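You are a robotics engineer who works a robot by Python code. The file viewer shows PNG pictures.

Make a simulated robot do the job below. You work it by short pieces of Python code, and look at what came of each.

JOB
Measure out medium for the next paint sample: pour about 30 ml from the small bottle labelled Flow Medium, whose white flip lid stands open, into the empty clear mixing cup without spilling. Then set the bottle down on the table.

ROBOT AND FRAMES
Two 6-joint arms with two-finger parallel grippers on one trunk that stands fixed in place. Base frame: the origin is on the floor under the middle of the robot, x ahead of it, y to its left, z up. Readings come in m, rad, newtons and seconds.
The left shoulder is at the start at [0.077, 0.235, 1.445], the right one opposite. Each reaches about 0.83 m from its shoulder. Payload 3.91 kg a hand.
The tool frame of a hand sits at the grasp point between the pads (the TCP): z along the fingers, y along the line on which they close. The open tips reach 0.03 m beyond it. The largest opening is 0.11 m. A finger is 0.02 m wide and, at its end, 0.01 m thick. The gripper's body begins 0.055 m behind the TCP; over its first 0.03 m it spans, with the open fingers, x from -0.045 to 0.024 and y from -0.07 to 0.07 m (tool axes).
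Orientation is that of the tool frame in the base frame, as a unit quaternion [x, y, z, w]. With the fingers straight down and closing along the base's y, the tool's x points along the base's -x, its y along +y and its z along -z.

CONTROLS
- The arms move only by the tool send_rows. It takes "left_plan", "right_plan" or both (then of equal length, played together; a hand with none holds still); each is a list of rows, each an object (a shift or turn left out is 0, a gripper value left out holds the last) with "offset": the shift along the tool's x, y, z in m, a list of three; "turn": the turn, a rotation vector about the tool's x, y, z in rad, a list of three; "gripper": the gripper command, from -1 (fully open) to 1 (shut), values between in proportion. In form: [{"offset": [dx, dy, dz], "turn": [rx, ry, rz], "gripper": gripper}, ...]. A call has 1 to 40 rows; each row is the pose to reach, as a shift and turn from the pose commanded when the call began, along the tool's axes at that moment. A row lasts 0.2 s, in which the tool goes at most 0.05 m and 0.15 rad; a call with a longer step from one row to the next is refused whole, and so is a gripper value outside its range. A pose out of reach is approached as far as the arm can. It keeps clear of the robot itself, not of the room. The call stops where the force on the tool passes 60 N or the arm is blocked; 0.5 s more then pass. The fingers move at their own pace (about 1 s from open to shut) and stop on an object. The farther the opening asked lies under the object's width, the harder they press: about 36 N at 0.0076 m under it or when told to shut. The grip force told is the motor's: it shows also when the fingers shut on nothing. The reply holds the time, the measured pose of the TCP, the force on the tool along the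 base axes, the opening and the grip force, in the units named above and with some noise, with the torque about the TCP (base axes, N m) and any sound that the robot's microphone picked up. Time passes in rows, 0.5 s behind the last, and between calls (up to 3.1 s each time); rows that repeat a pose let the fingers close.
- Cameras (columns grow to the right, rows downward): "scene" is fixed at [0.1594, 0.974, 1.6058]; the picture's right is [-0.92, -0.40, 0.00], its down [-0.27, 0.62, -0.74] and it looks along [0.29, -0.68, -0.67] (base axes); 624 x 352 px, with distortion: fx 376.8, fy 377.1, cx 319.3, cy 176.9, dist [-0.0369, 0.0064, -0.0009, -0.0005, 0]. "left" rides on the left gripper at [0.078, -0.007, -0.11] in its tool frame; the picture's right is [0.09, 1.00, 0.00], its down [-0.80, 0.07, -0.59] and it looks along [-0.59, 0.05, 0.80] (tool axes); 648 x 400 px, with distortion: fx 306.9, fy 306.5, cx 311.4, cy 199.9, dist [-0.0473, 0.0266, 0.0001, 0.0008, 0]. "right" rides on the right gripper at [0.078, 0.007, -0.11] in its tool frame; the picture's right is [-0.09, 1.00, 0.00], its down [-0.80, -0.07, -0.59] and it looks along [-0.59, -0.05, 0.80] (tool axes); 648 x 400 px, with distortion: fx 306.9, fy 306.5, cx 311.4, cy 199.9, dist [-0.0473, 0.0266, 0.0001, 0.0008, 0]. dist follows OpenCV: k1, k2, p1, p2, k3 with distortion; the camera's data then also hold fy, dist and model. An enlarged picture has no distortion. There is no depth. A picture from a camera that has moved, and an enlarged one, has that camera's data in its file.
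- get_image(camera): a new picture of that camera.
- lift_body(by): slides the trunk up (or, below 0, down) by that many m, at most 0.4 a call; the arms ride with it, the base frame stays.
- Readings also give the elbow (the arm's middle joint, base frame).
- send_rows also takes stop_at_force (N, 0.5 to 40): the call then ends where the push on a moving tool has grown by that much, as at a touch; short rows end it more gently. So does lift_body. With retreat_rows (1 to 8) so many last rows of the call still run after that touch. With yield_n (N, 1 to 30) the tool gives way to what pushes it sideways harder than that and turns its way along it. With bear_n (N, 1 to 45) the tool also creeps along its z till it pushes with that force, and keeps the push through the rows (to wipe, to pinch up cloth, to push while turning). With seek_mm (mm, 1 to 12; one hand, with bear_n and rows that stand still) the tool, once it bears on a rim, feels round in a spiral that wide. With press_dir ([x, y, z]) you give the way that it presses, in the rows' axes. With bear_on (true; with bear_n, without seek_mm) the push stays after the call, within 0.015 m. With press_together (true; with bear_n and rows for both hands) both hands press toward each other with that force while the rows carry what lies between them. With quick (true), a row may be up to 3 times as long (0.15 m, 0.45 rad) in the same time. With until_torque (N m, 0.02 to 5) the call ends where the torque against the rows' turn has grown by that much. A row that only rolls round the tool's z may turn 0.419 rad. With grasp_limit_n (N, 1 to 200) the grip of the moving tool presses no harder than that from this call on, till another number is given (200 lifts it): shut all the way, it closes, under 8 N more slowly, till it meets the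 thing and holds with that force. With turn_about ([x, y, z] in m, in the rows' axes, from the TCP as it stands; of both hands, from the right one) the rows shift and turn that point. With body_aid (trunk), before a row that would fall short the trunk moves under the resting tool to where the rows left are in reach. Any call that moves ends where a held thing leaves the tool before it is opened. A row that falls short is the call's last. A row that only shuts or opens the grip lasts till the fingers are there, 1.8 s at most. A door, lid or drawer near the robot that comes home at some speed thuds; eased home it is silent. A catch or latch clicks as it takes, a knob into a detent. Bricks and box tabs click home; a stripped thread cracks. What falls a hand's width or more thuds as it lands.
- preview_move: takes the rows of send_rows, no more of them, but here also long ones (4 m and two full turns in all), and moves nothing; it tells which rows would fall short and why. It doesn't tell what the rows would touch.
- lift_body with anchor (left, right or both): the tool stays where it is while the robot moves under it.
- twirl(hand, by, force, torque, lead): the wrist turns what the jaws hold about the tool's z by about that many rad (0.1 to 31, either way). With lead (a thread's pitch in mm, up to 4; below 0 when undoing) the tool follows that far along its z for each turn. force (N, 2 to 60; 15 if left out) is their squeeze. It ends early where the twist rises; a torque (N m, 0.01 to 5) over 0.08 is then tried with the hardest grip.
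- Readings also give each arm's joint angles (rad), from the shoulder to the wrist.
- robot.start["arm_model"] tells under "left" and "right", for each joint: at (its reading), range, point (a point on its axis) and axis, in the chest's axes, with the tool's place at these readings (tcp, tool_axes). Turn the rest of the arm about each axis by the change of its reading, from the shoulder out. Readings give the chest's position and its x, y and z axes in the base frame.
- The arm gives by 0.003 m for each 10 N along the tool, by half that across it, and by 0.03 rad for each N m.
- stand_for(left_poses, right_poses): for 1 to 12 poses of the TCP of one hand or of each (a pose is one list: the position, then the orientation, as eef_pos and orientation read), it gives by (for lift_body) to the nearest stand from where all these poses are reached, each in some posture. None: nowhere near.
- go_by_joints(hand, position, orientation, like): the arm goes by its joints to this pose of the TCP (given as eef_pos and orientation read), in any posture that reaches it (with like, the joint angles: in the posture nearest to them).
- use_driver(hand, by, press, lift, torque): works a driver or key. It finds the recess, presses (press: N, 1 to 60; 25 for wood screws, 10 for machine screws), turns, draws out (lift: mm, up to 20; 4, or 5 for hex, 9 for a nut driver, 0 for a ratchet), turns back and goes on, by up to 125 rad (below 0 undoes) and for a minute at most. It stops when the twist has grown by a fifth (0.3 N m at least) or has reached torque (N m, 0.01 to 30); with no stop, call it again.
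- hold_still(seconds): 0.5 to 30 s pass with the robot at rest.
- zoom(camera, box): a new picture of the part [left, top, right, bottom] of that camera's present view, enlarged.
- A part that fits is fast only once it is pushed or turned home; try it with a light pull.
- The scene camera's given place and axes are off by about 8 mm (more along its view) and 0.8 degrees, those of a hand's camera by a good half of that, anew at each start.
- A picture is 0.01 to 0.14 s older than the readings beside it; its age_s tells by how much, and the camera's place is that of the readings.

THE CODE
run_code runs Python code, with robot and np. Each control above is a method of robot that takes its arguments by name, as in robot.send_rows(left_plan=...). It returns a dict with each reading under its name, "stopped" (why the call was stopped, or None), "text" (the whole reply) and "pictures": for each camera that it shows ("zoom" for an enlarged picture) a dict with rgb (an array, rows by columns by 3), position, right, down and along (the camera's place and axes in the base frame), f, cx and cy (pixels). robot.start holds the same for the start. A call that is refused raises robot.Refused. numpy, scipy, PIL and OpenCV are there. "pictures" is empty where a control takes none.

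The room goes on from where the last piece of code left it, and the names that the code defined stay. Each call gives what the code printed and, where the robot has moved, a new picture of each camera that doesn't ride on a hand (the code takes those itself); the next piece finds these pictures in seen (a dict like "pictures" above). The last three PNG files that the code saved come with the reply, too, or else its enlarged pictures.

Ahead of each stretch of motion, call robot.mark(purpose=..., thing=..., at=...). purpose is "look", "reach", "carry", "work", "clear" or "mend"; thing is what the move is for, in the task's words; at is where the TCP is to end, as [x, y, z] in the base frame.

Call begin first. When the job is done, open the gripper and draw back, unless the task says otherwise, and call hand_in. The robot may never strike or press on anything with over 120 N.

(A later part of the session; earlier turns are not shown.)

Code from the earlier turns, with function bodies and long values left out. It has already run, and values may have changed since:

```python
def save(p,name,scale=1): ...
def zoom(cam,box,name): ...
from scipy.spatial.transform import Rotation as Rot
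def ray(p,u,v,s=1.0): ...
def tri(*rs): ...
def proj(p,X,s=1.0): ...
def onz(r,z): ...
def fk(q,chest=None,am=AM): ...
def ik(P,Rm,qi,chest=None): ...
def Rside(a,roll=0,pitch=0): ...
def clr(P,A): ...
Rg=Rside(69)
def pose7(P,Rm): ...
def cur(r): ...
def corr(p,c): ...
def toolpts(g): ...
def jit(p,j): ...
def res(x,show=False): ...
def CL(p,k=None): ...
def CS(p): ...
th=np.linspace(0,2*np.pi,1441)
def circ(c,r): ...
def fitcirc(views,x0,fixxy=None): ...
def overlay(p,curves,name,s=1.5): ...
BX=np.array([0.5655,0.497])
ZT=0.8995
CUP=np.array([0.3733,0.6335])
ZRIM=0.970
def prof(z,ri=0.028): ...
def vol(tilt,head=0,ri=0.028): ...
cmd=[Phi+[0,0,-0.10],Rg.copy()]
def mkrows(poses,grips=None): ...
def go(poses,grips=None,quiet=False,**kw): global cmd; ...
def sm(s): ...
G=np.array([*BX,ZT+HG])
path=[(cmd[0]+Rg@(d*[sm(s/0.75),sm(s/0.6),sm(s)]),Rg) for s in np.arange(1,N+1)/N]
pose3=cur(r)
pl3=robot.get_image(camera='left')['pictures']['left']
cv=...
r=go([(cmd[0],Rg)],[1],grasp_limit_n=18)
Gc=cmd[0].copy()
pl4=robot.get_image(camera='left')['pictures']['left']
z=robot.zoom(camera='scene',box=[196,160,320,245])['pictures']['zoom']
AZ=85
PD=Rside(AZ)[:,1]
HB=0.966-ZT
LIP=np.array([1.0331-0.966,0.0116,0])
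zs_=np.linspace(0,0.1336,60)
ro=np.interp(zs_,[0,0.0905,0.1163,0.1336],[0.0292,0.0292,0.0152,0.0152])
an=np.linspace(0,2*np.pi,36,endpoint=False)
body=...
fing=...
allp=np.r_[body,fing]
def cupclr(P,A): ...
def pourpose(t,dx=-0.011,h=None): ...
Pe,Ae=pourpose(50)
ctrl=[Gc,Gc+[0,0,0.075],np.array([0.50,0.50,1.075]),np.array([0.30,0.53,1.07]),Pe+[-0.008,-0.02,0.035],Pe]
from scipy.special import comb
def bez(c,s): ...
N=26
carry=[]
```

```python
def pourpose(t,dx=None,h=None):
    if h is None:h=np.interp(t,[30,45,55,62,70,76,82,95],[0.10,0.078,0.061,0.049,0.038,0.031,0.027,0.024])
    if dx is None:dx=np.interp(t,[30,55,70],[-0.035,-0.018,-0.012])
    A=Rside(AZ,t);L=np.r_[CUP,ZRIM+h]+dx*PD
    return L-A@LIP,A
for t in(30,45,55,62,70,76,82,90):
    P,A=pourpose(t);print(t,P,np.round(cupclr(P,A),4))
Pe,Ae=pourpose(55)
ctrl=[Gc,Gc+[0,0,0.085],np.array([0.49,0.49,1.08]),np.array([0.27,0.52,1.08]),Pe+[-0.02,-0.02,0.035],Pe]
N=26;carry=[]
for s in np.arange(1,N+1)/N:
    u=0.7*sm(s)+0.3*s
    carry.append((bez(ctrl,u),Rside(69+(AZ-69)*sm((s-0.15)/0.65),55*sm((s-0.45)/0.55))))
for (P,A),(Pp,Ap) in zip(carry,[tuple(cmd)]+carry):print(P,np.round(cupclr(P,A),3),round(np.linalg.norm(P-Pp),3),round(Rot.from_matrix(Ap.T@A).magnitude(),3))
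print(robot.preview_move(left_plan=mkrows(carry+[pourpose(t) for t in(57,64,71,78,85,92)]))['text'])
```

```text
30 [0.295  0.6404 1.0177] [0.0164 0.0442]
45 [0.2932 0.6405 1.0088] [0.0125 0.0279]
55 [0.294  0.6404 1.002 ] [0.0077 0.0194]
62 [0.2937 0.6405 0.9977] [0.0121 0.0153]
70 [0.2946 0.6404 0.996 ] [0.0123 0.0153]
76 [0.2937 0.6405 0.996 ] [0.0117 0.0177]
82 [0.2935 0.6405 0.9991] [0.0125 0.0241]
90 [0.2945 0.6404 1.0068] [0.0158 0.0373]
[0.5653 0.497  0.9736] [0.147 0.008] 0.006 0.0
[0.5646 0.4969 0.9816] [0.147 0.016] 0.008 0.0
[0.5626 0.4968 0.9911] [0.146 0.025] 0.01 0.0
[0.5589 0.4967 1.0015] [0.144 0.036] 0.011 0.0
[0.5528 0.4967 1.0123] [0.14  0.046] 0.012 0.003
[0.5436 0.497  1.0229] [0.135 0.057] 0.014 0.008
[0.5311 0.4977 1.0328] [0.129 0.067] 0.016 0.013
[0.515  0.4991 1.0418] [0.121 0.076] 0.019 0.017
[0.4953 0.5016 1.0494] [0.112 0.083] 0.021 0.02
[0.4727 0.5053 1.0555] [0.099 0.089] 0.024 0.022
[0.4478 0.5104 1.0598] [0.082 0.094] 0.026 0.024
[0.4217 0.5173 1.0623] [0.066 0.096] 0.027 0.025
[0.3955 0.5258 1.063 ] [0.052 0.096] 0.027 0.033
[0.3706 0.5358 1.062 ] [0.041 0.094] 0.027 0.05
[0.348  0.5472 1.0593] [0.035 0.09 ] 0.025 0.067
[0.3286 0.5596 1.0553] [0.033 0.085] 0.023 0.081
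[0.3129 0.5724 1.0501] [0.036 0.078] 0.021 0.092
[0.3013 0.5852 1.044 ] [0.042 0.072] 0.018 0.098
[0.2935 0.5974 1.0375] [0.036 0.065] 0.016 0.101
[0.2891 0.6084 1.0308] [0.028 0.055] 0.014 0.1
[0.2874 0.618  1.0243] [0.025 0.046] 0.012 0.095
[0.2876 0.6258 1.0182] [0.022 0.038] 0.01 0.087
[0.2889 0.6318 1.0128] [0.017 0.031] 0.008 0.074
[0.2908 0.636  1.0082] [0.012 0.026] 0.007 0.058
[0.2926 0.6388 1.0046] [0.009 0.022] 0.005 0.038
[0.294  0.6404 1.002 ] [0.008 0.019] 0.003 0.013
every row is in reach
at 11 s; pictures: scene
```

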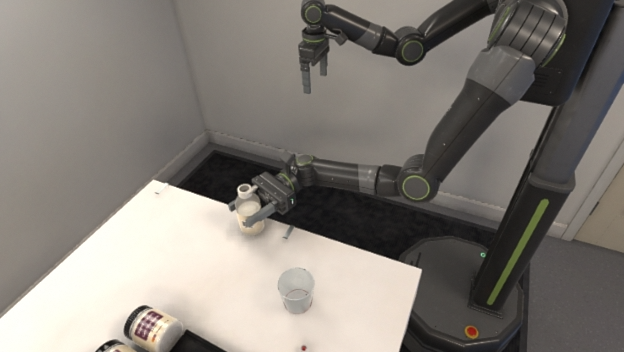

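```python
def pourpose(t,dx=None,h=None):
    if h is None:h=np.interp(t,[30,45,55,62,70,76,82,95],[0.105,0.084,0.067,0.053,0.040,0.031,0.027,0.024])
    if dx is None:dx=np.interp(t,[30,55,70],[-0.035,-0.018,-0.012])
    A=Rside(AZ,t);L=np.r_[CUP,ZRIM+h]+dx*PD
    return L-A@LIP+ADJ,A
ADJ=np.zeros(3)
Pe,Ae=pourpose(55)
ctrl=[Gc,Gc+[0,0,0.085],np.array([0.49,0.49,1.08]),np.array([0.27,0.52,1.08]),Pe+[-0.02,-0.02,0.035],Pe]
carry=[(bez(ctrl,0.7*sm(s)+0.3*s),Rside(69+(AZ-69)*sm((s-0.15)/0.65),55*sm((s-0.45)/0.55))) for s in np.arange(1,N+1)/N]
print(min(cupclr(*c)[0] for c in carry))
robot.mark(purpose='carry',thing='Flow Medium bottle',at=[float(v) for v in Pe])
r=go(carry)
def tilt(r):return np.degrees(np.arccos(cur(r)[1][2,0]))
def bcirc(pose,h,rad):
    P,A=pose;return P+np.c_[np.full_like(th,h-HB),rad*np.cos(th),rad*np.sin(th)]@A.T
def look(r):
    global pL,zS
    po=cur(r);print('tilt',tilt(r),'lip',po[0]+po[1]@LIP)
    cv=[(circ([*CUP,0.9696],0.0356),(255,0,0)),(bcirc(po,0.1336,0.0152),(0,0,255)),(bcirc(po,0.0747,0.0292),(0,255,0))]
    pL=robot.get_image(camera='left')['pictures']['left'];overlay(CL(pL),cv,'l.png')
    zS=robot.zoom(camera='scene',box=[255,235,405,320])['pictures']['zoom'];overlay(CS(zS),cv,'a.png')
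look(r)
```

```text
0.009640065047041029
t: 16.4
left_eef_pos: [0.2942, 0.6397, 1.0079]
left_orientation: [0.683, 0.182, 0.243, -0.664]
left_force: [0.2, -0.8, -1.9]
left_moment: [0.0, -0.03, -0.01]
left_grip_width: 0.0573
left_gripper_force: 15.9
left_joint angles: [-0.321, 0.641, 0.0, 1.73, 2.185, 1.499, 0.798]
left_elbow: [-0.0092, 0.444, 1.0804]
left joints allow a turn about the tool's z of: [3.665, -2.094]
tilt 54.97822860868829 lip [0.3556 0.6341 1.0369]
at 16 s; pictures: scene, l.png, a.png
```

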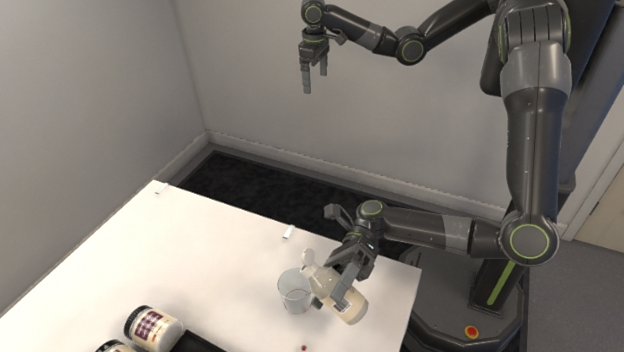

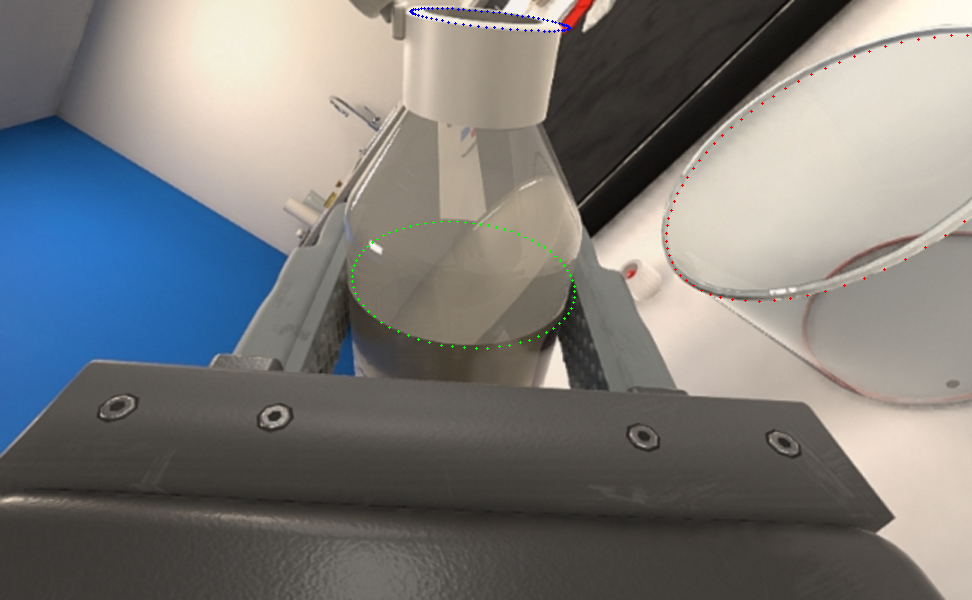

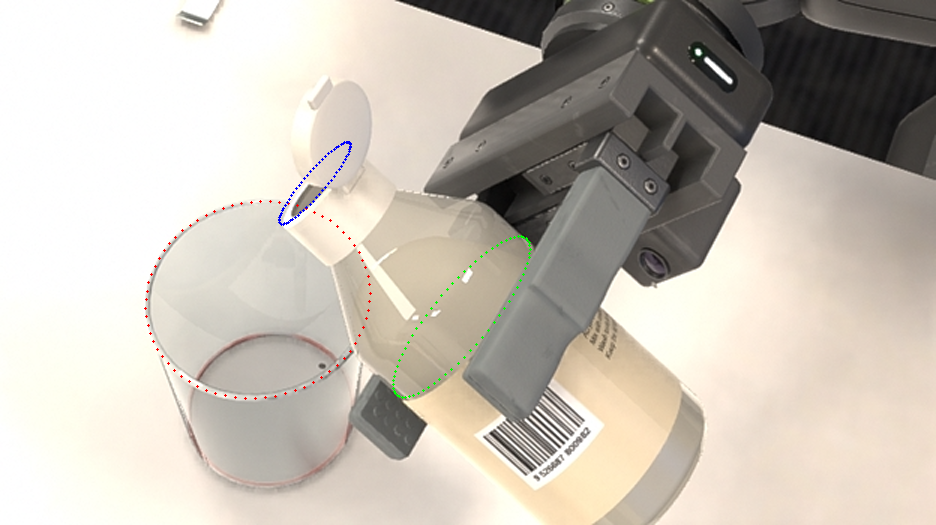

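```python
from scipy.optimize import brentq
def liqline(pose,V,n=400):
    P,A=pose;t=np.degrees(np.arccos(A[2,0]));hd=brentq(lambda h:vol(t,h)-V,-0.08,0.03);tr=np.radians(t)
    hl=0.1336*np.cos(tr)-0.0116*np.sin(tr)+hd
    z=np.linspace(0.04,0.1336,n//8);s=(z*np.cos(tr)-hl)/np.sin(tr);r_=prof(z);ok=np.abs(s)<r_
    w=np.sqrt(r_[ok]**2-s[ok]**2)
    T=np.r_[np.c_[z[ok]-HB,s[ok],w],np.c_[z[ok]-HB,s[ok],-w]]
    return P+T@A.T,hd
po=cur(r)
cv=[(liqline(po,V)[0],c) for V,c in((140,(255,0,0)),(160,(0,160,0)),(180,(0,0,255)))]
zl=robot.zoom(camera='left',box=[220,70,420,240])['pictures']['zoom'];overlay(CL(zl),cv,'l.png')
z=robot.zoom(camera='scene',box=[280,245,386,305])['pictures']['zoom'];overlay(CS(z),cv,'a.png')
```

```text
at 16 s; pictures: l.png, a.png
```

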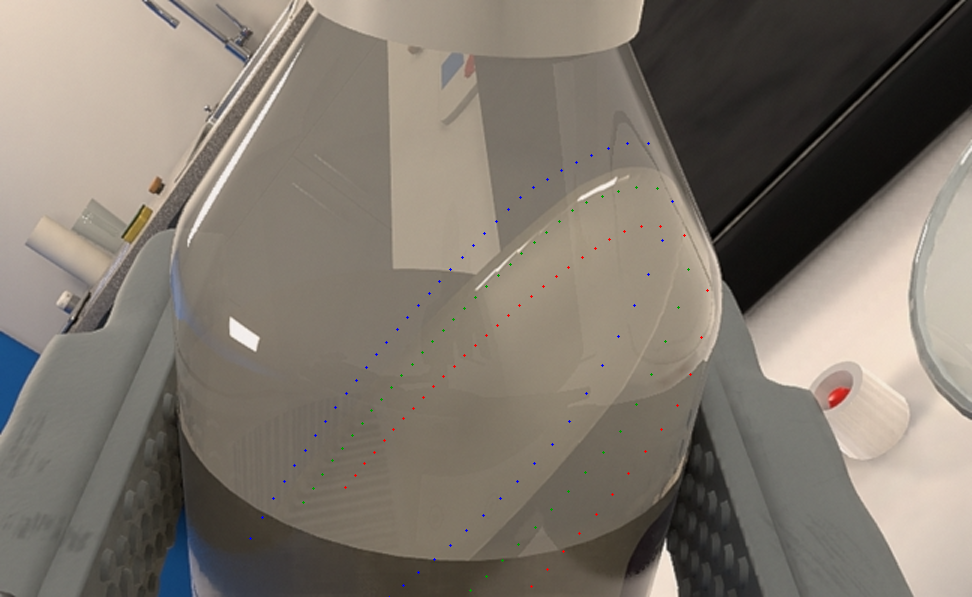

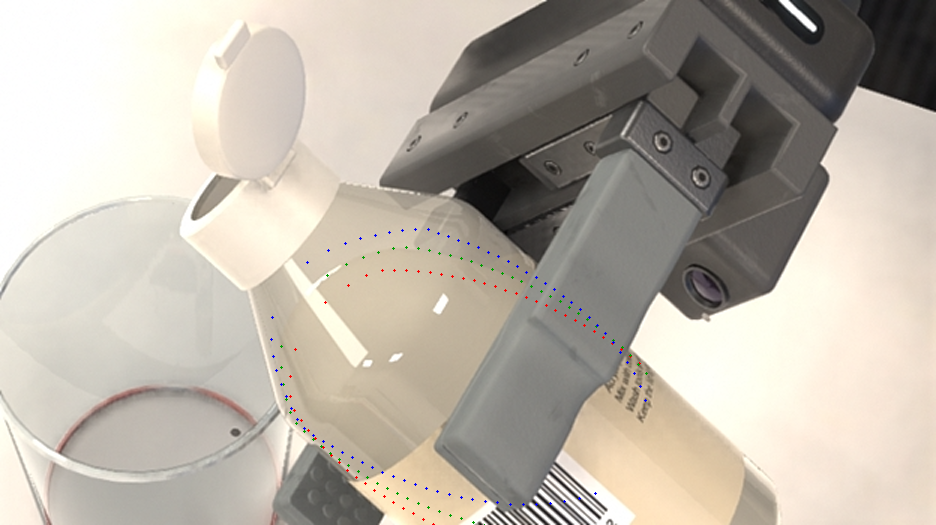

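```python
robot.mark(purpose='work',thing='pour Flow Medium into the mixing cup',at=[float(v) for v in pourpose(81)[0]])
TT=55
def tiltto(t1,n,hold=0,**kw):
    global TT
    ps_=[pourpose(TT+(t1-TT)*sm(s)) for s in np.arange(1,n+1)/n];ps_+= [ps_[-1]]*hold
    r=go(ps_,**kw);TT=t1;return r
r=tiltto(74,12);look(r)
```

```text
t: 18.9
left_eef_pos: [0.2931, 0.6402, 0.997]
left_orientation: [0.703, 0.067, 0.13, -0.696]
left_force: [-1.4, -0.3, -1.8]
left_moment: [-0.01, -0.04, -0.01]
left_grip_width: 0.0573
left_gripper_force: 16.6
left_joint angles: [-0.312, 0.616, 0.0, 1.688, 2.155, 1.475, 0.49]
left_elbow: [-0.0074, 0.4354, 1.072]
left joints allow a turn about the tool's z of: [3.491, -2.443]
tilt 73.97599097136276 lip [0.3605 0.6341 1.0044]
at 19 s; pictures: scene, l.png, a.png
```

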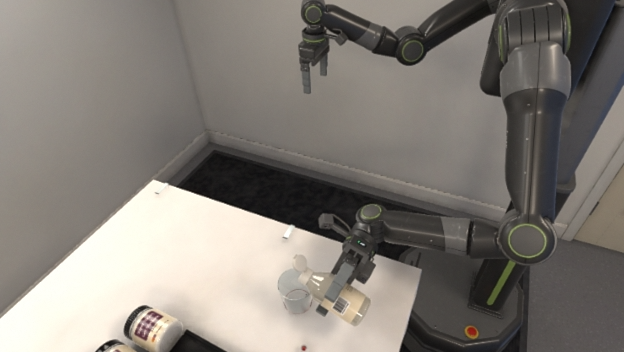

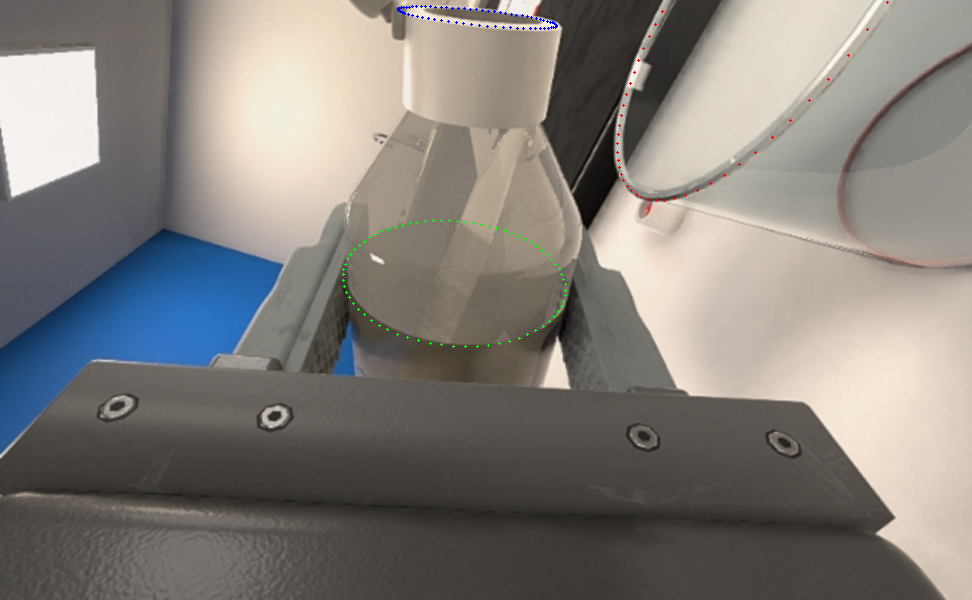

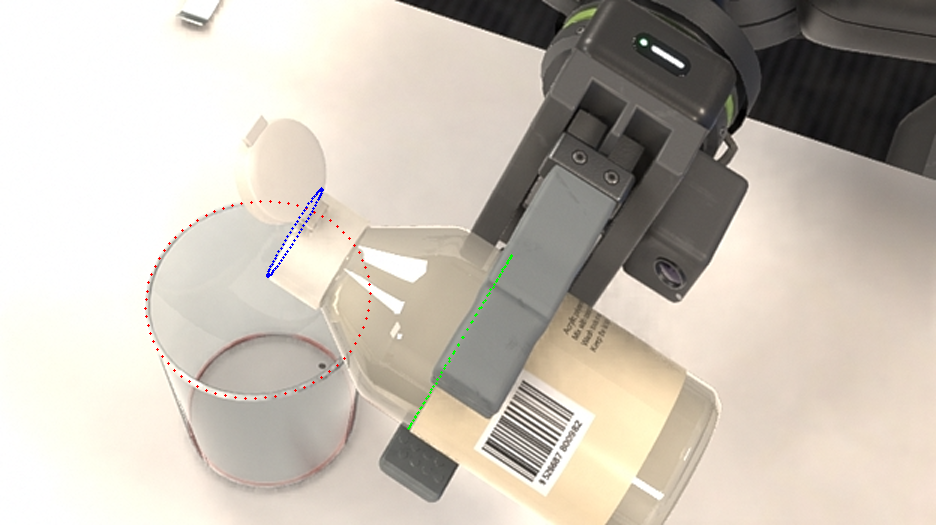

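```python
ZF=0.9009
def rc(z):return 0.0280+(z-ZF)*(0.0347-0.0280)/(0.9696-ZF)
def cupvol(z):a_,b_=rc(ZF),rc(z);return np.pi*(z-ZF)*(a_*a_+a_*b_+b_*b_)/3*1e6
def cupz(V):return brentq(lambda z:cupvol(z)-V,ZF-0.001,0.97)
print([round((cupz(V)-ZF)*1000,1) for V in(10,20,30,40)])
lv=[(circ([*CUP,cupz(V)],rc(cupz(V))),c) for V,c in((0,(0,0,0)),(15,(0,0,255)),(30,(0,170,0)))]
def cuplook(ov=True):
    global zcl,zcs
    zcl=robot.zoom(camera='left',box=[368,0,648,190])['pictures']['zoom'];overlay(CL(zcl),lv if ov else [],'l.png')
    zcs=robot.zoom(camera='scene',box=[243,260,349,320])['pictures']['zoom'];overlay(CS(zcs),lv if ov else [],'a.png',2)
cuplook();zcl0,zcs0=zcl,zcs
```

```text
[4.0, 7.9, 11.7, 15.4]
at 19 s; pictures: l.png, a.png
```

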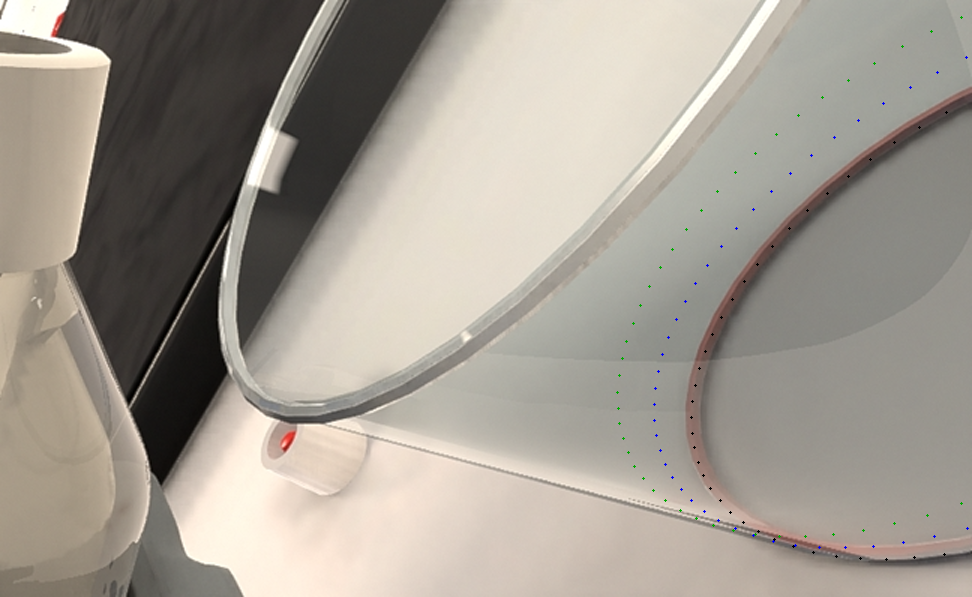

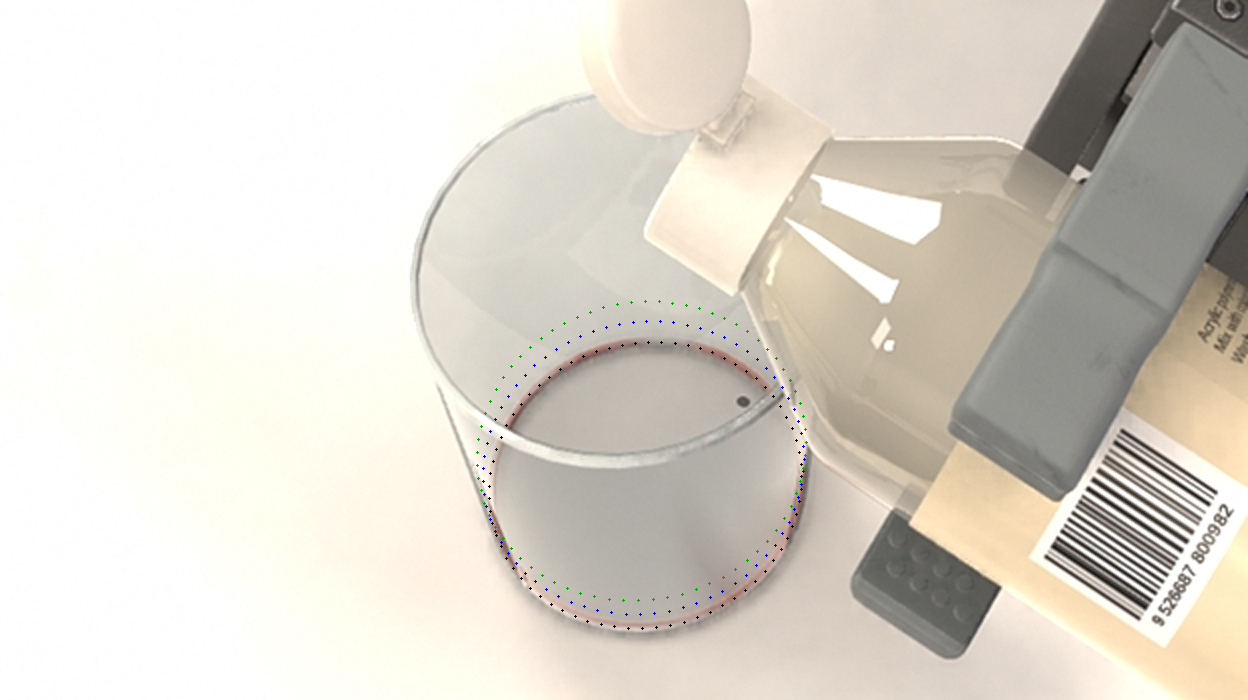

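```python
r=tiltto(79,8);print(tilt(r));cuplook()
```

```text
t: 21.3
left_eef_pos: [0.2937, 0.6402, 0.9967]
left_orientation: [0.706, 0.037, 0.099, -0.701]
left_force: [0.9, 0.8, -1.6]
left_moment: [0.0, -0.02, 0.01]
left_grip_width: 0.0573
left_gripper_force: 16.3
left_joint angles: [-0.312, 0.618, 0.0, 1.693, 2.159, 1.478, 0.4]
left_elbow: [-0.0062, 0.4339, 1.0686]
left joints allow a turn about the tool's z of: [3.316, -2.618]
78.9614630971704
at 22 s; pictures: scene, l.png, a.png
```

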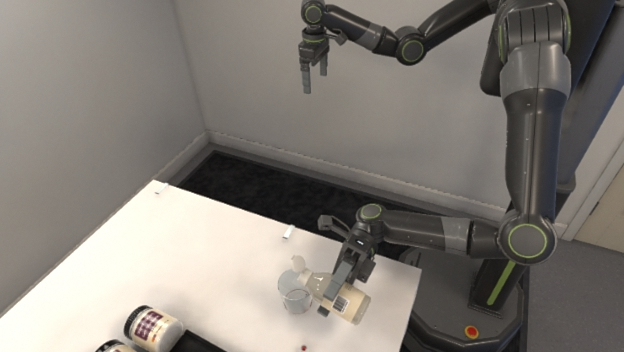

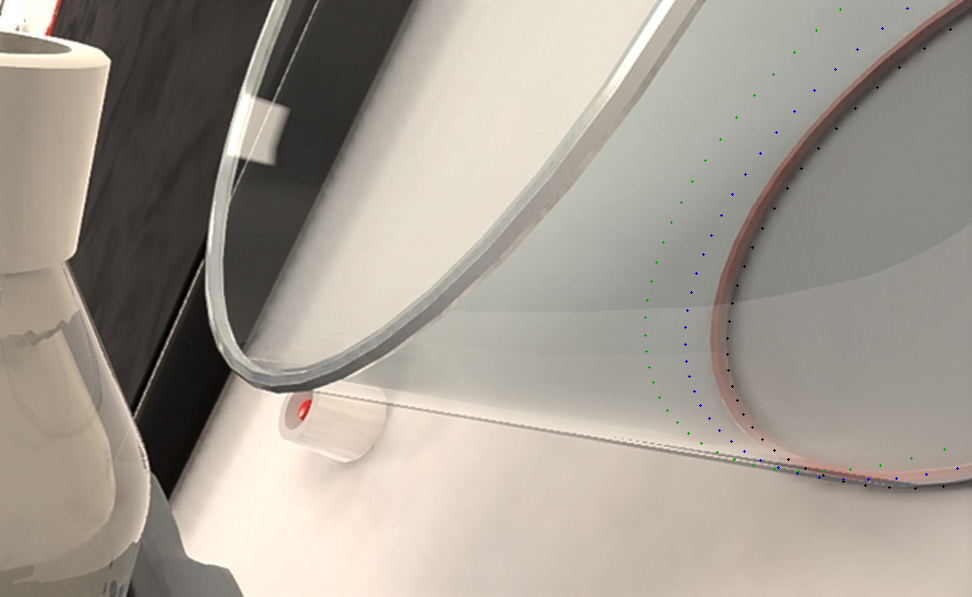

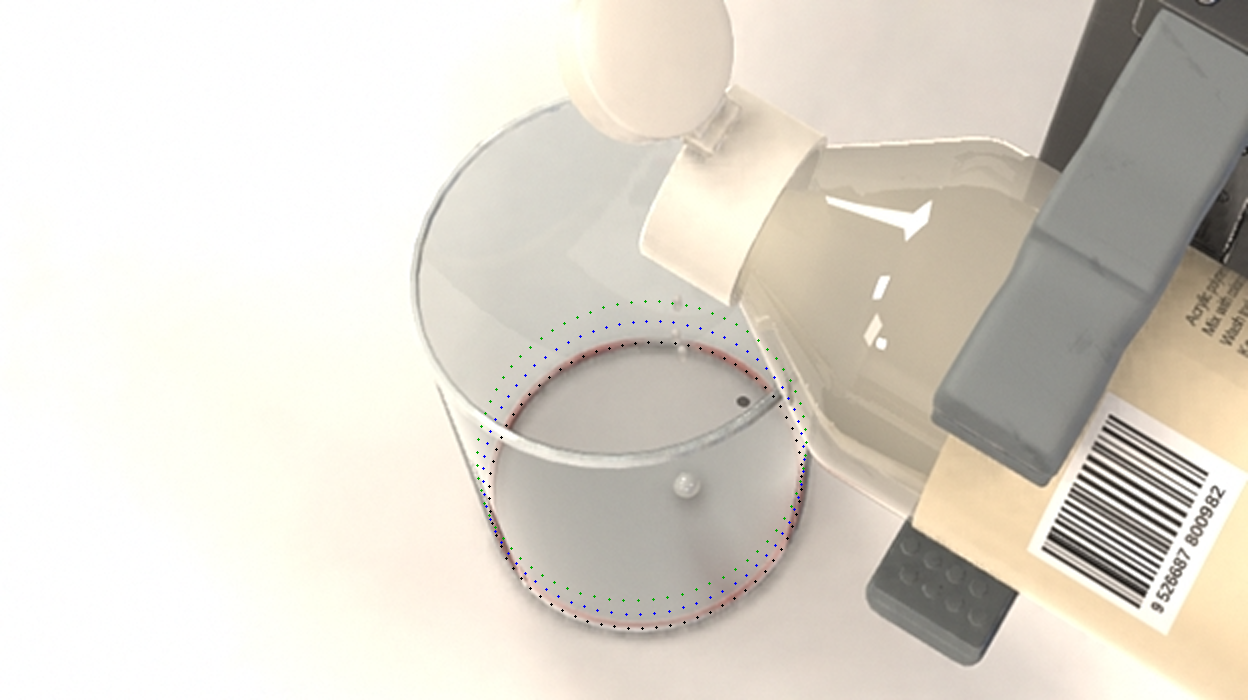

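```python
g=robot.get_image(camera='left');print(g.get('t'),g['text'][:200]);cuplook()
```

```text
None taken
at 22 s; pictures: l.png, a.png
```

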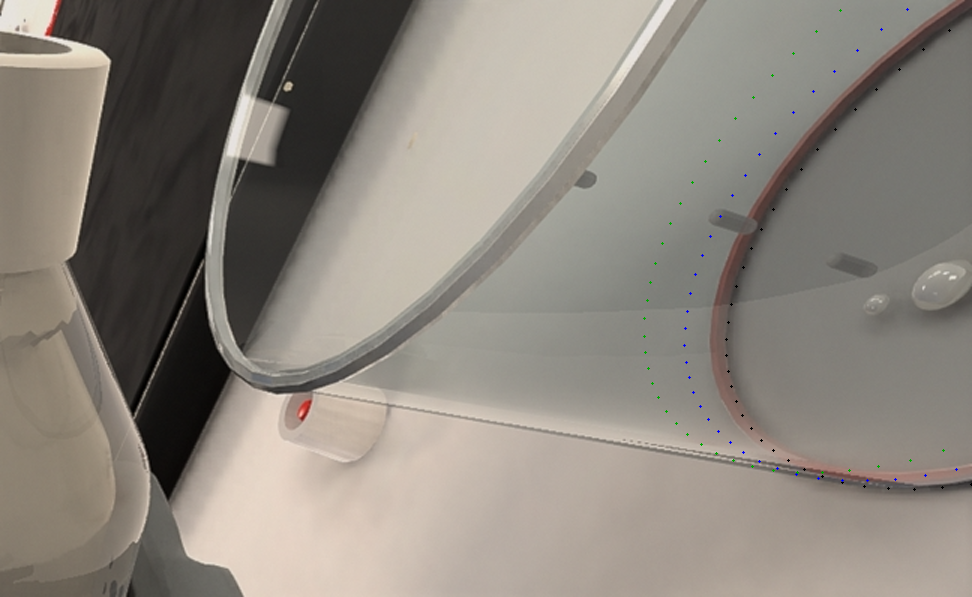

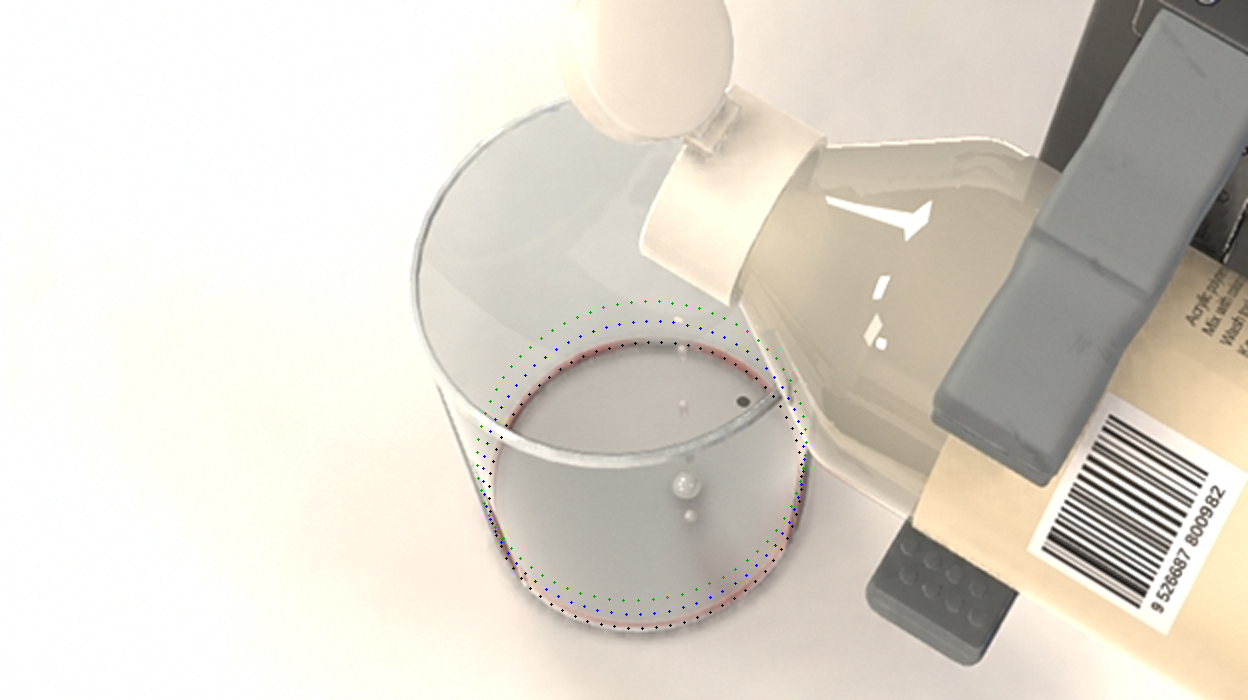

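```python
r=tiltto(81,8,quiet=True);print(r['t'],tilt(r));cuplook()
```

```text
23.6 80.91720508736273
at 24 s; pictures: scene, l.png, a.png
```

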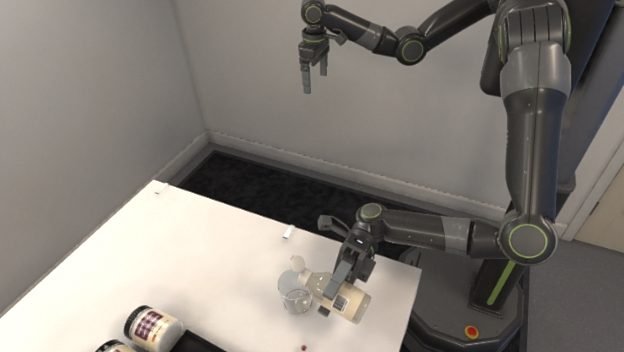

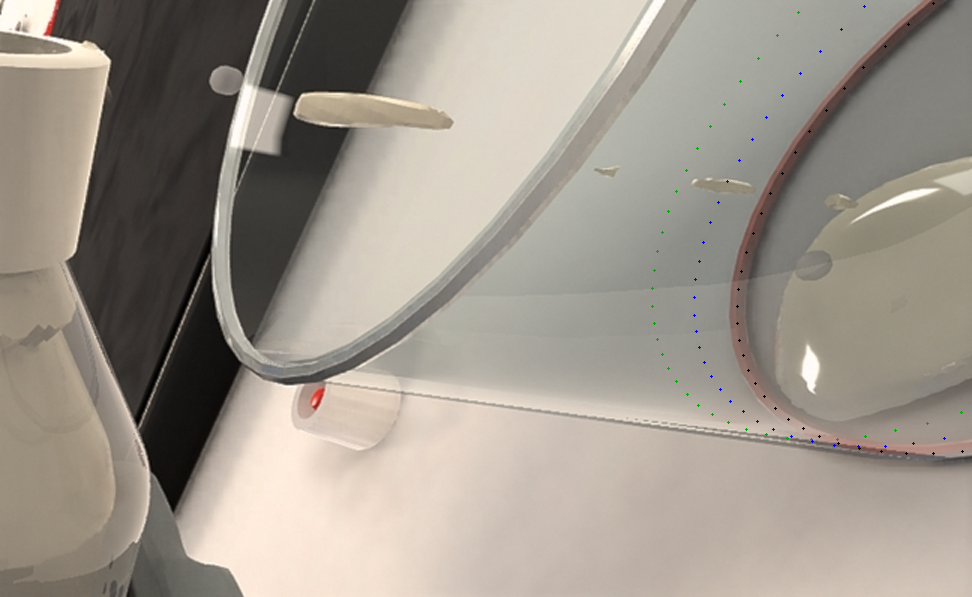

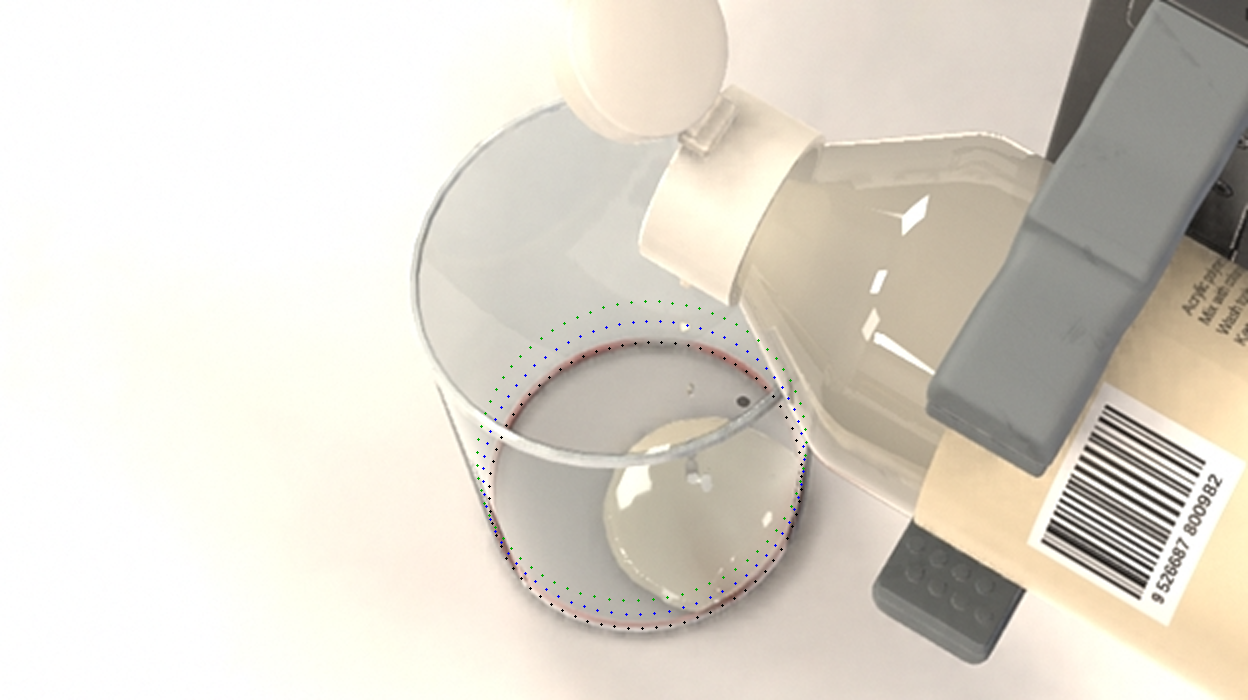

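```python
def tiltlin(t1,n,**kw):
    global TT
    r=go([pourpose(TT+(t1-TT)*s) for s in np.arange(1,n+1)/n],quiet=True,**kw);TT=t1;print(r['t'],tilt(r),r['left_eef_pos']);return r
r=tiltlin(82.3,9);cuplook()
```

```text
29.3 82.03331847519159 [0.2928, 0.6409, 0.999]
at 30 s; pictures: scene, l.png, a.png
```

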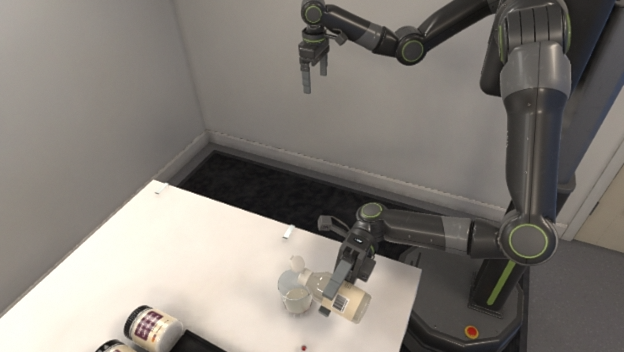

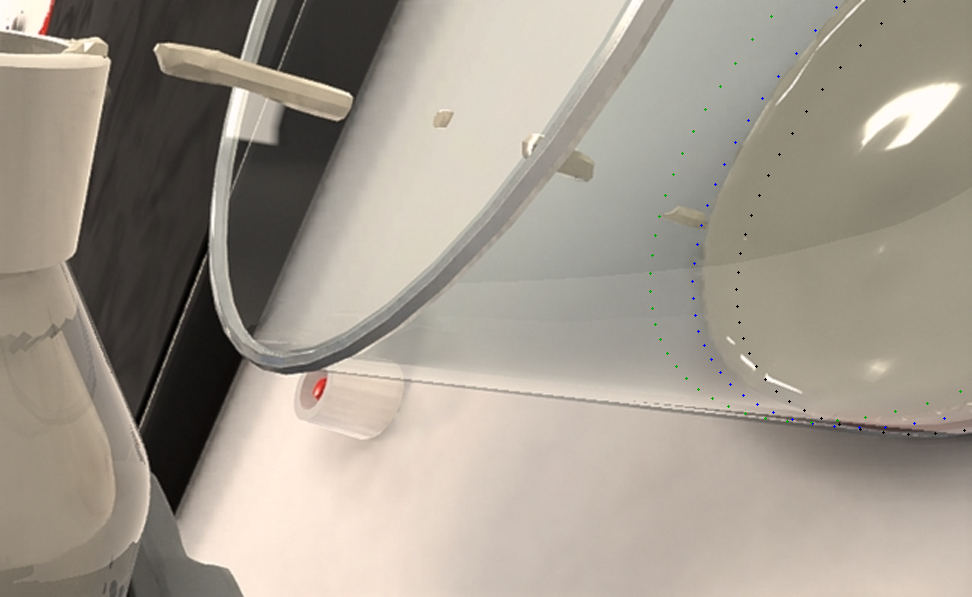

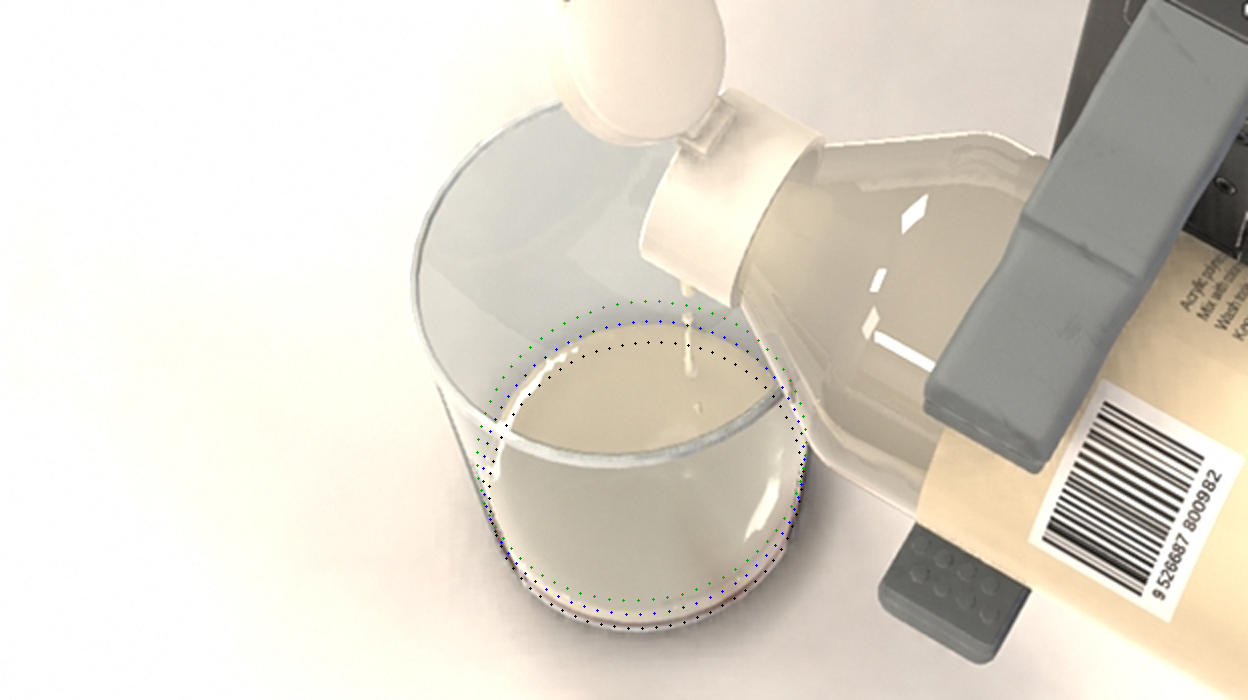

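```python
from scipy.ndimage import map_coordinates,gaussian_filter
def level(p,show=False):
    q=CS(p);im=np.asarray(p['rgb']).astype(float);c=(im[...,0]-im[...,2])/im.sum(2)*300
    a0=np.arctan2(*(CUP-q['position'][:2])[::-1]);aa=a0+np.radians(np.linspace(-5,25,31))
    Vs=np.arange(2,50,0.25);pr=[]
    for V in Vs:
        z=cupz(V);W=np.c_[CUP[0]+rc(z)*np.cos(aa),CUP[1]+rc(z)*np.sin(aa),np.full_like(aa,z)];U=proj(q,W)
        pr.append(map_coordinates(c,[U[:,1],U[:,0]],order=1).mean())
    pr=np.array(pr);gr=-np.gradient(gaussian_filter(pr,4))
    if show:print(np.round(pr[::8],1))
    return Vs[np.argmax(gr)]
print('before',level(zcs,True))
cuplook();print('now',level(zcs,True))
```

```text
[21.6 21.3 20.3 19.4 20.2 17.9 12.5  6.9  5.4  5.4  5.5  5.5  5.6  5.7
  5.9  6.   6.1  6.1  6.2  6.3  6.3  6.3  6.2  6.2]
before 14.0
[21.4 21.5 21.5 21.  19.7 19.8 20.5 18.4 13.6  8.4  6.   5.5  5.4  5.5
  5.7  5.8  5.9  6.   6.   6.2  6.2  6.2  6.3  6.3]
now 18.25
at 33 s; pictures: l.png, a.png
```

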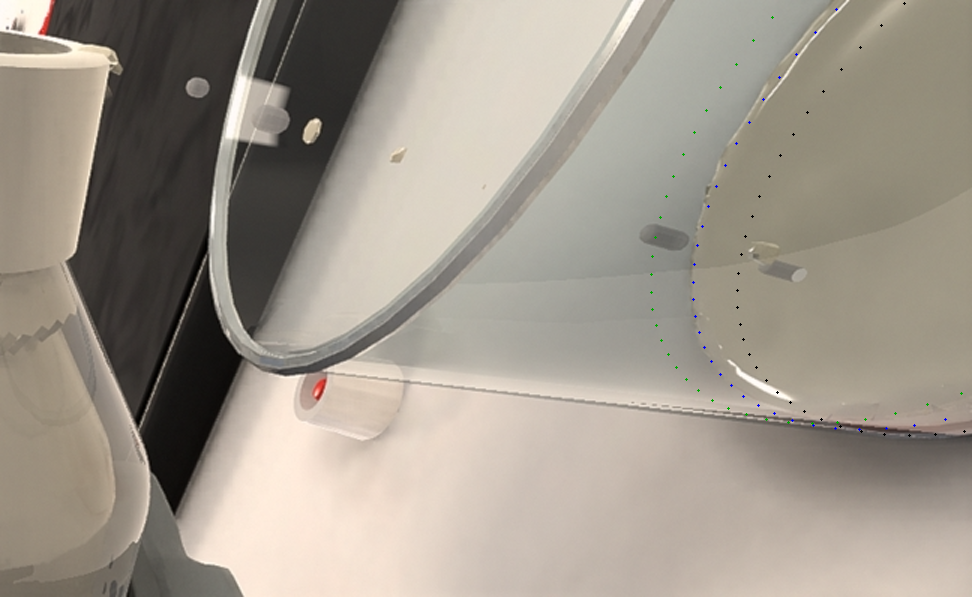

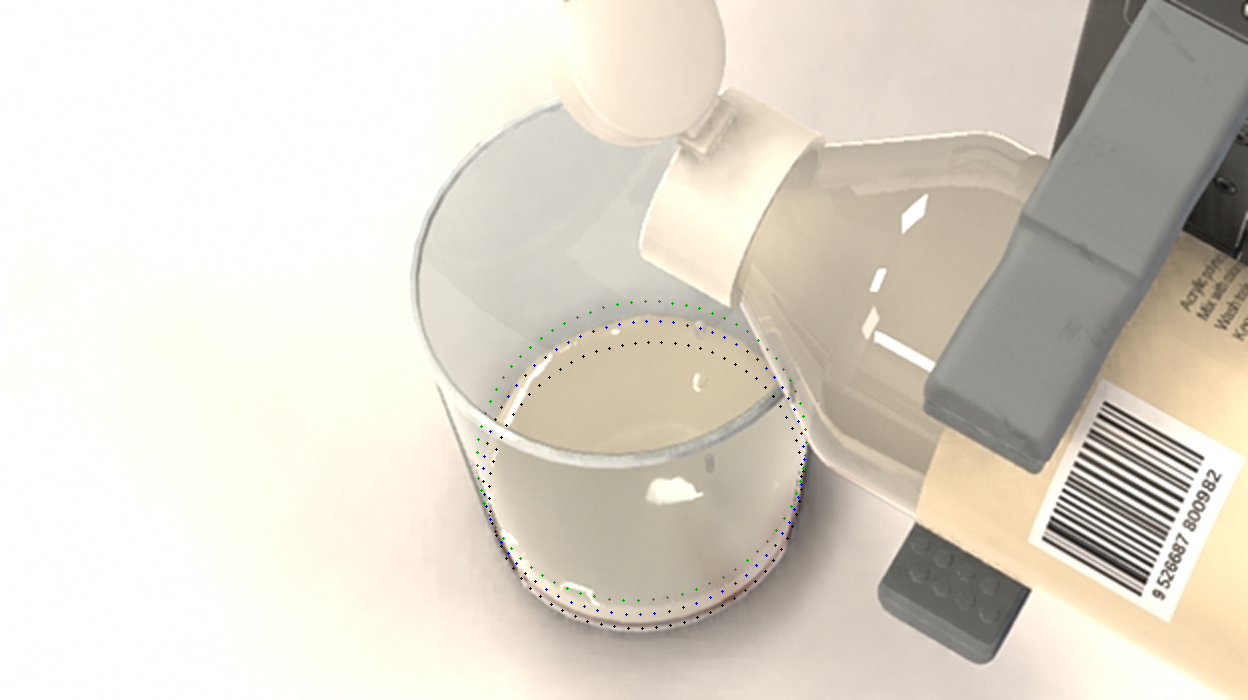

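```python
def rd():return level(robot.zoom(camera='scene',box=[243,260,349,320])['pictures']['zoom'])
v=rd();print('start',v)
ADJ=0.002*PD
r=tiltlin(83.5,6);v=rd();print(v)
for k in range(10):
    if v>=28.75:break
    r=tiltlin(min(TT+(0.25 if v<27 else 0.08),84.6),3 if v<27 else 1);v=rd();print(v)
r=tiltto(72,6,quiet=True);print(r['t'],tilt(r))
cuplook();print('after',level(zcs,True))
```

```text
start 21.0
38.0 83.43118321688813 [0.2944, 0.6398, 1.0009]
24.0
38.8 83.98242093835827 [0.2969, 0.6408, 1.0008]
25.0
39.7 83.82081133953655 [0.297, 0.6411, 1.001]
28.5
40.3 84.00375068007051 [0.2973, 0.6421, 1.0004]
30.25
41.9 72.06447908564513
[21.2 21.1 21.1 21.1 21.1 21.1 21.1 21.1 21.2 21.2 21.3 21.2 21.1 21.
 20.6 19.  14.4  8.6  6.4  6.   6.   6.   6.2  6.3]
after 34.25
at 42 s; pictures: scene, l.png, a.png
```

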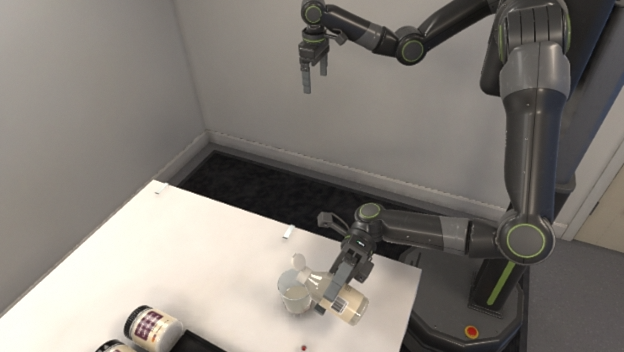

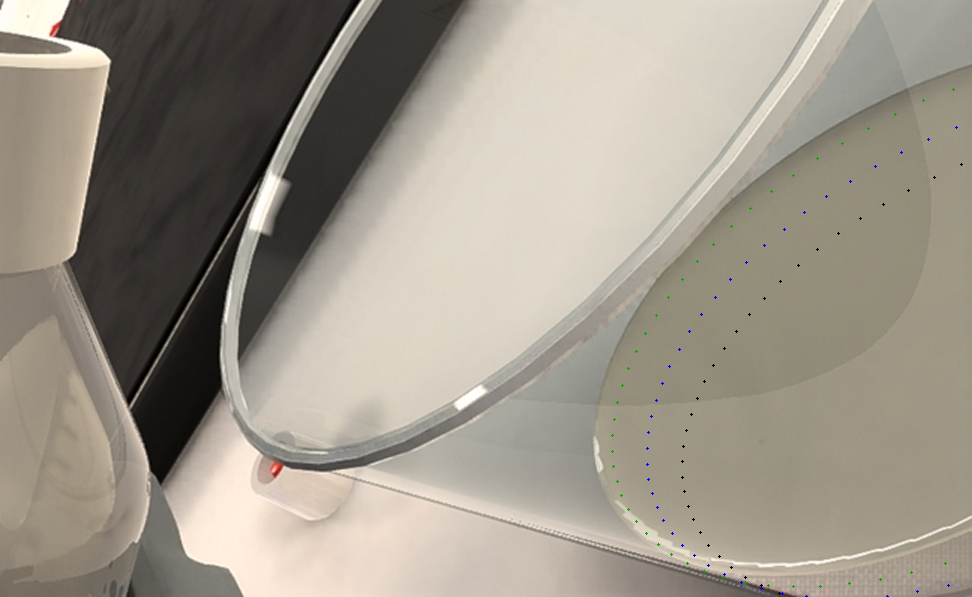

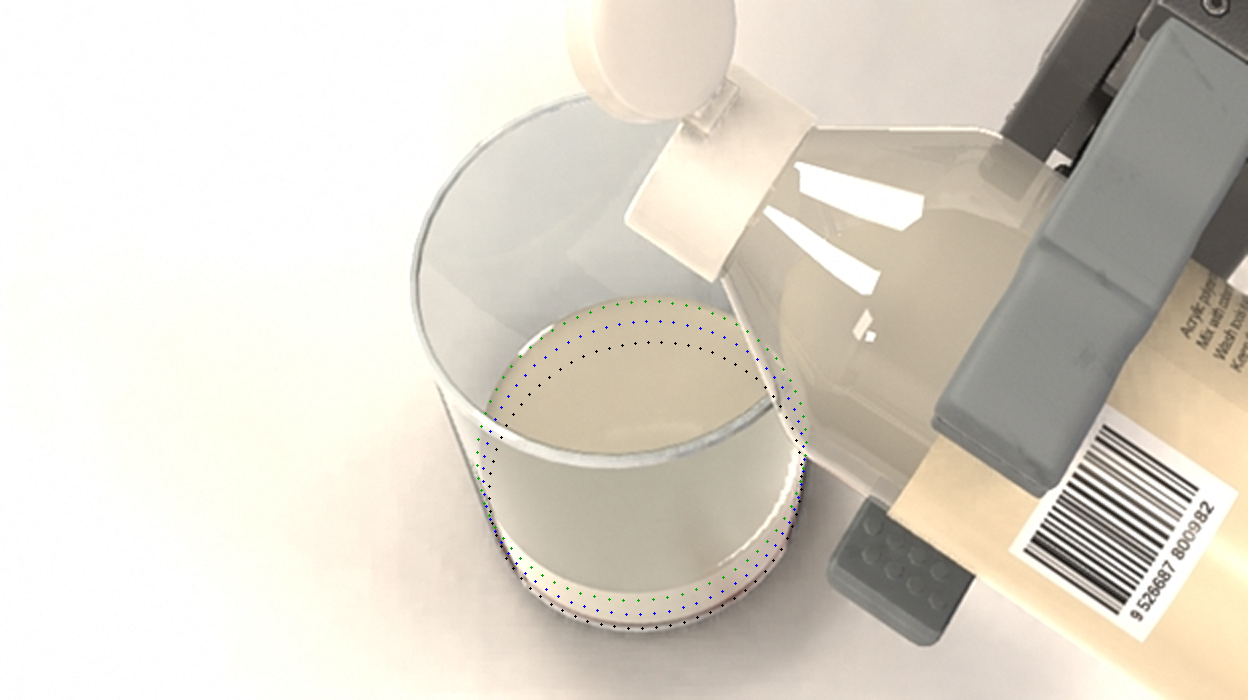

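```python
zA=robot.zoom(camera='left',box=[508,20,648,200])['pictures']['zoom'];save(zA,'l.png',1.5)
zB=robot.zoom(camera='left',box=[530,135,648,205])['pictures']['zoom'];save(zB,'b.png',1.5)
zC=robot.zoom(camera='scene',box=[243,262,349,322])['pictures']['zoom'];save(zC,'a.png',2);print(level(zC,True))
```

```text
[21.  21.  21.  21.  21.1 21.2 21.2 21.1 21.1 21.1 21.2 21.1 20.9 20.7
 20.3 18.7 14.1  8.5  6.4  6.1  6.1  6.   6.2  6.3]
34.25
at 42 s; pictures: l.png, b.png, a.png
```

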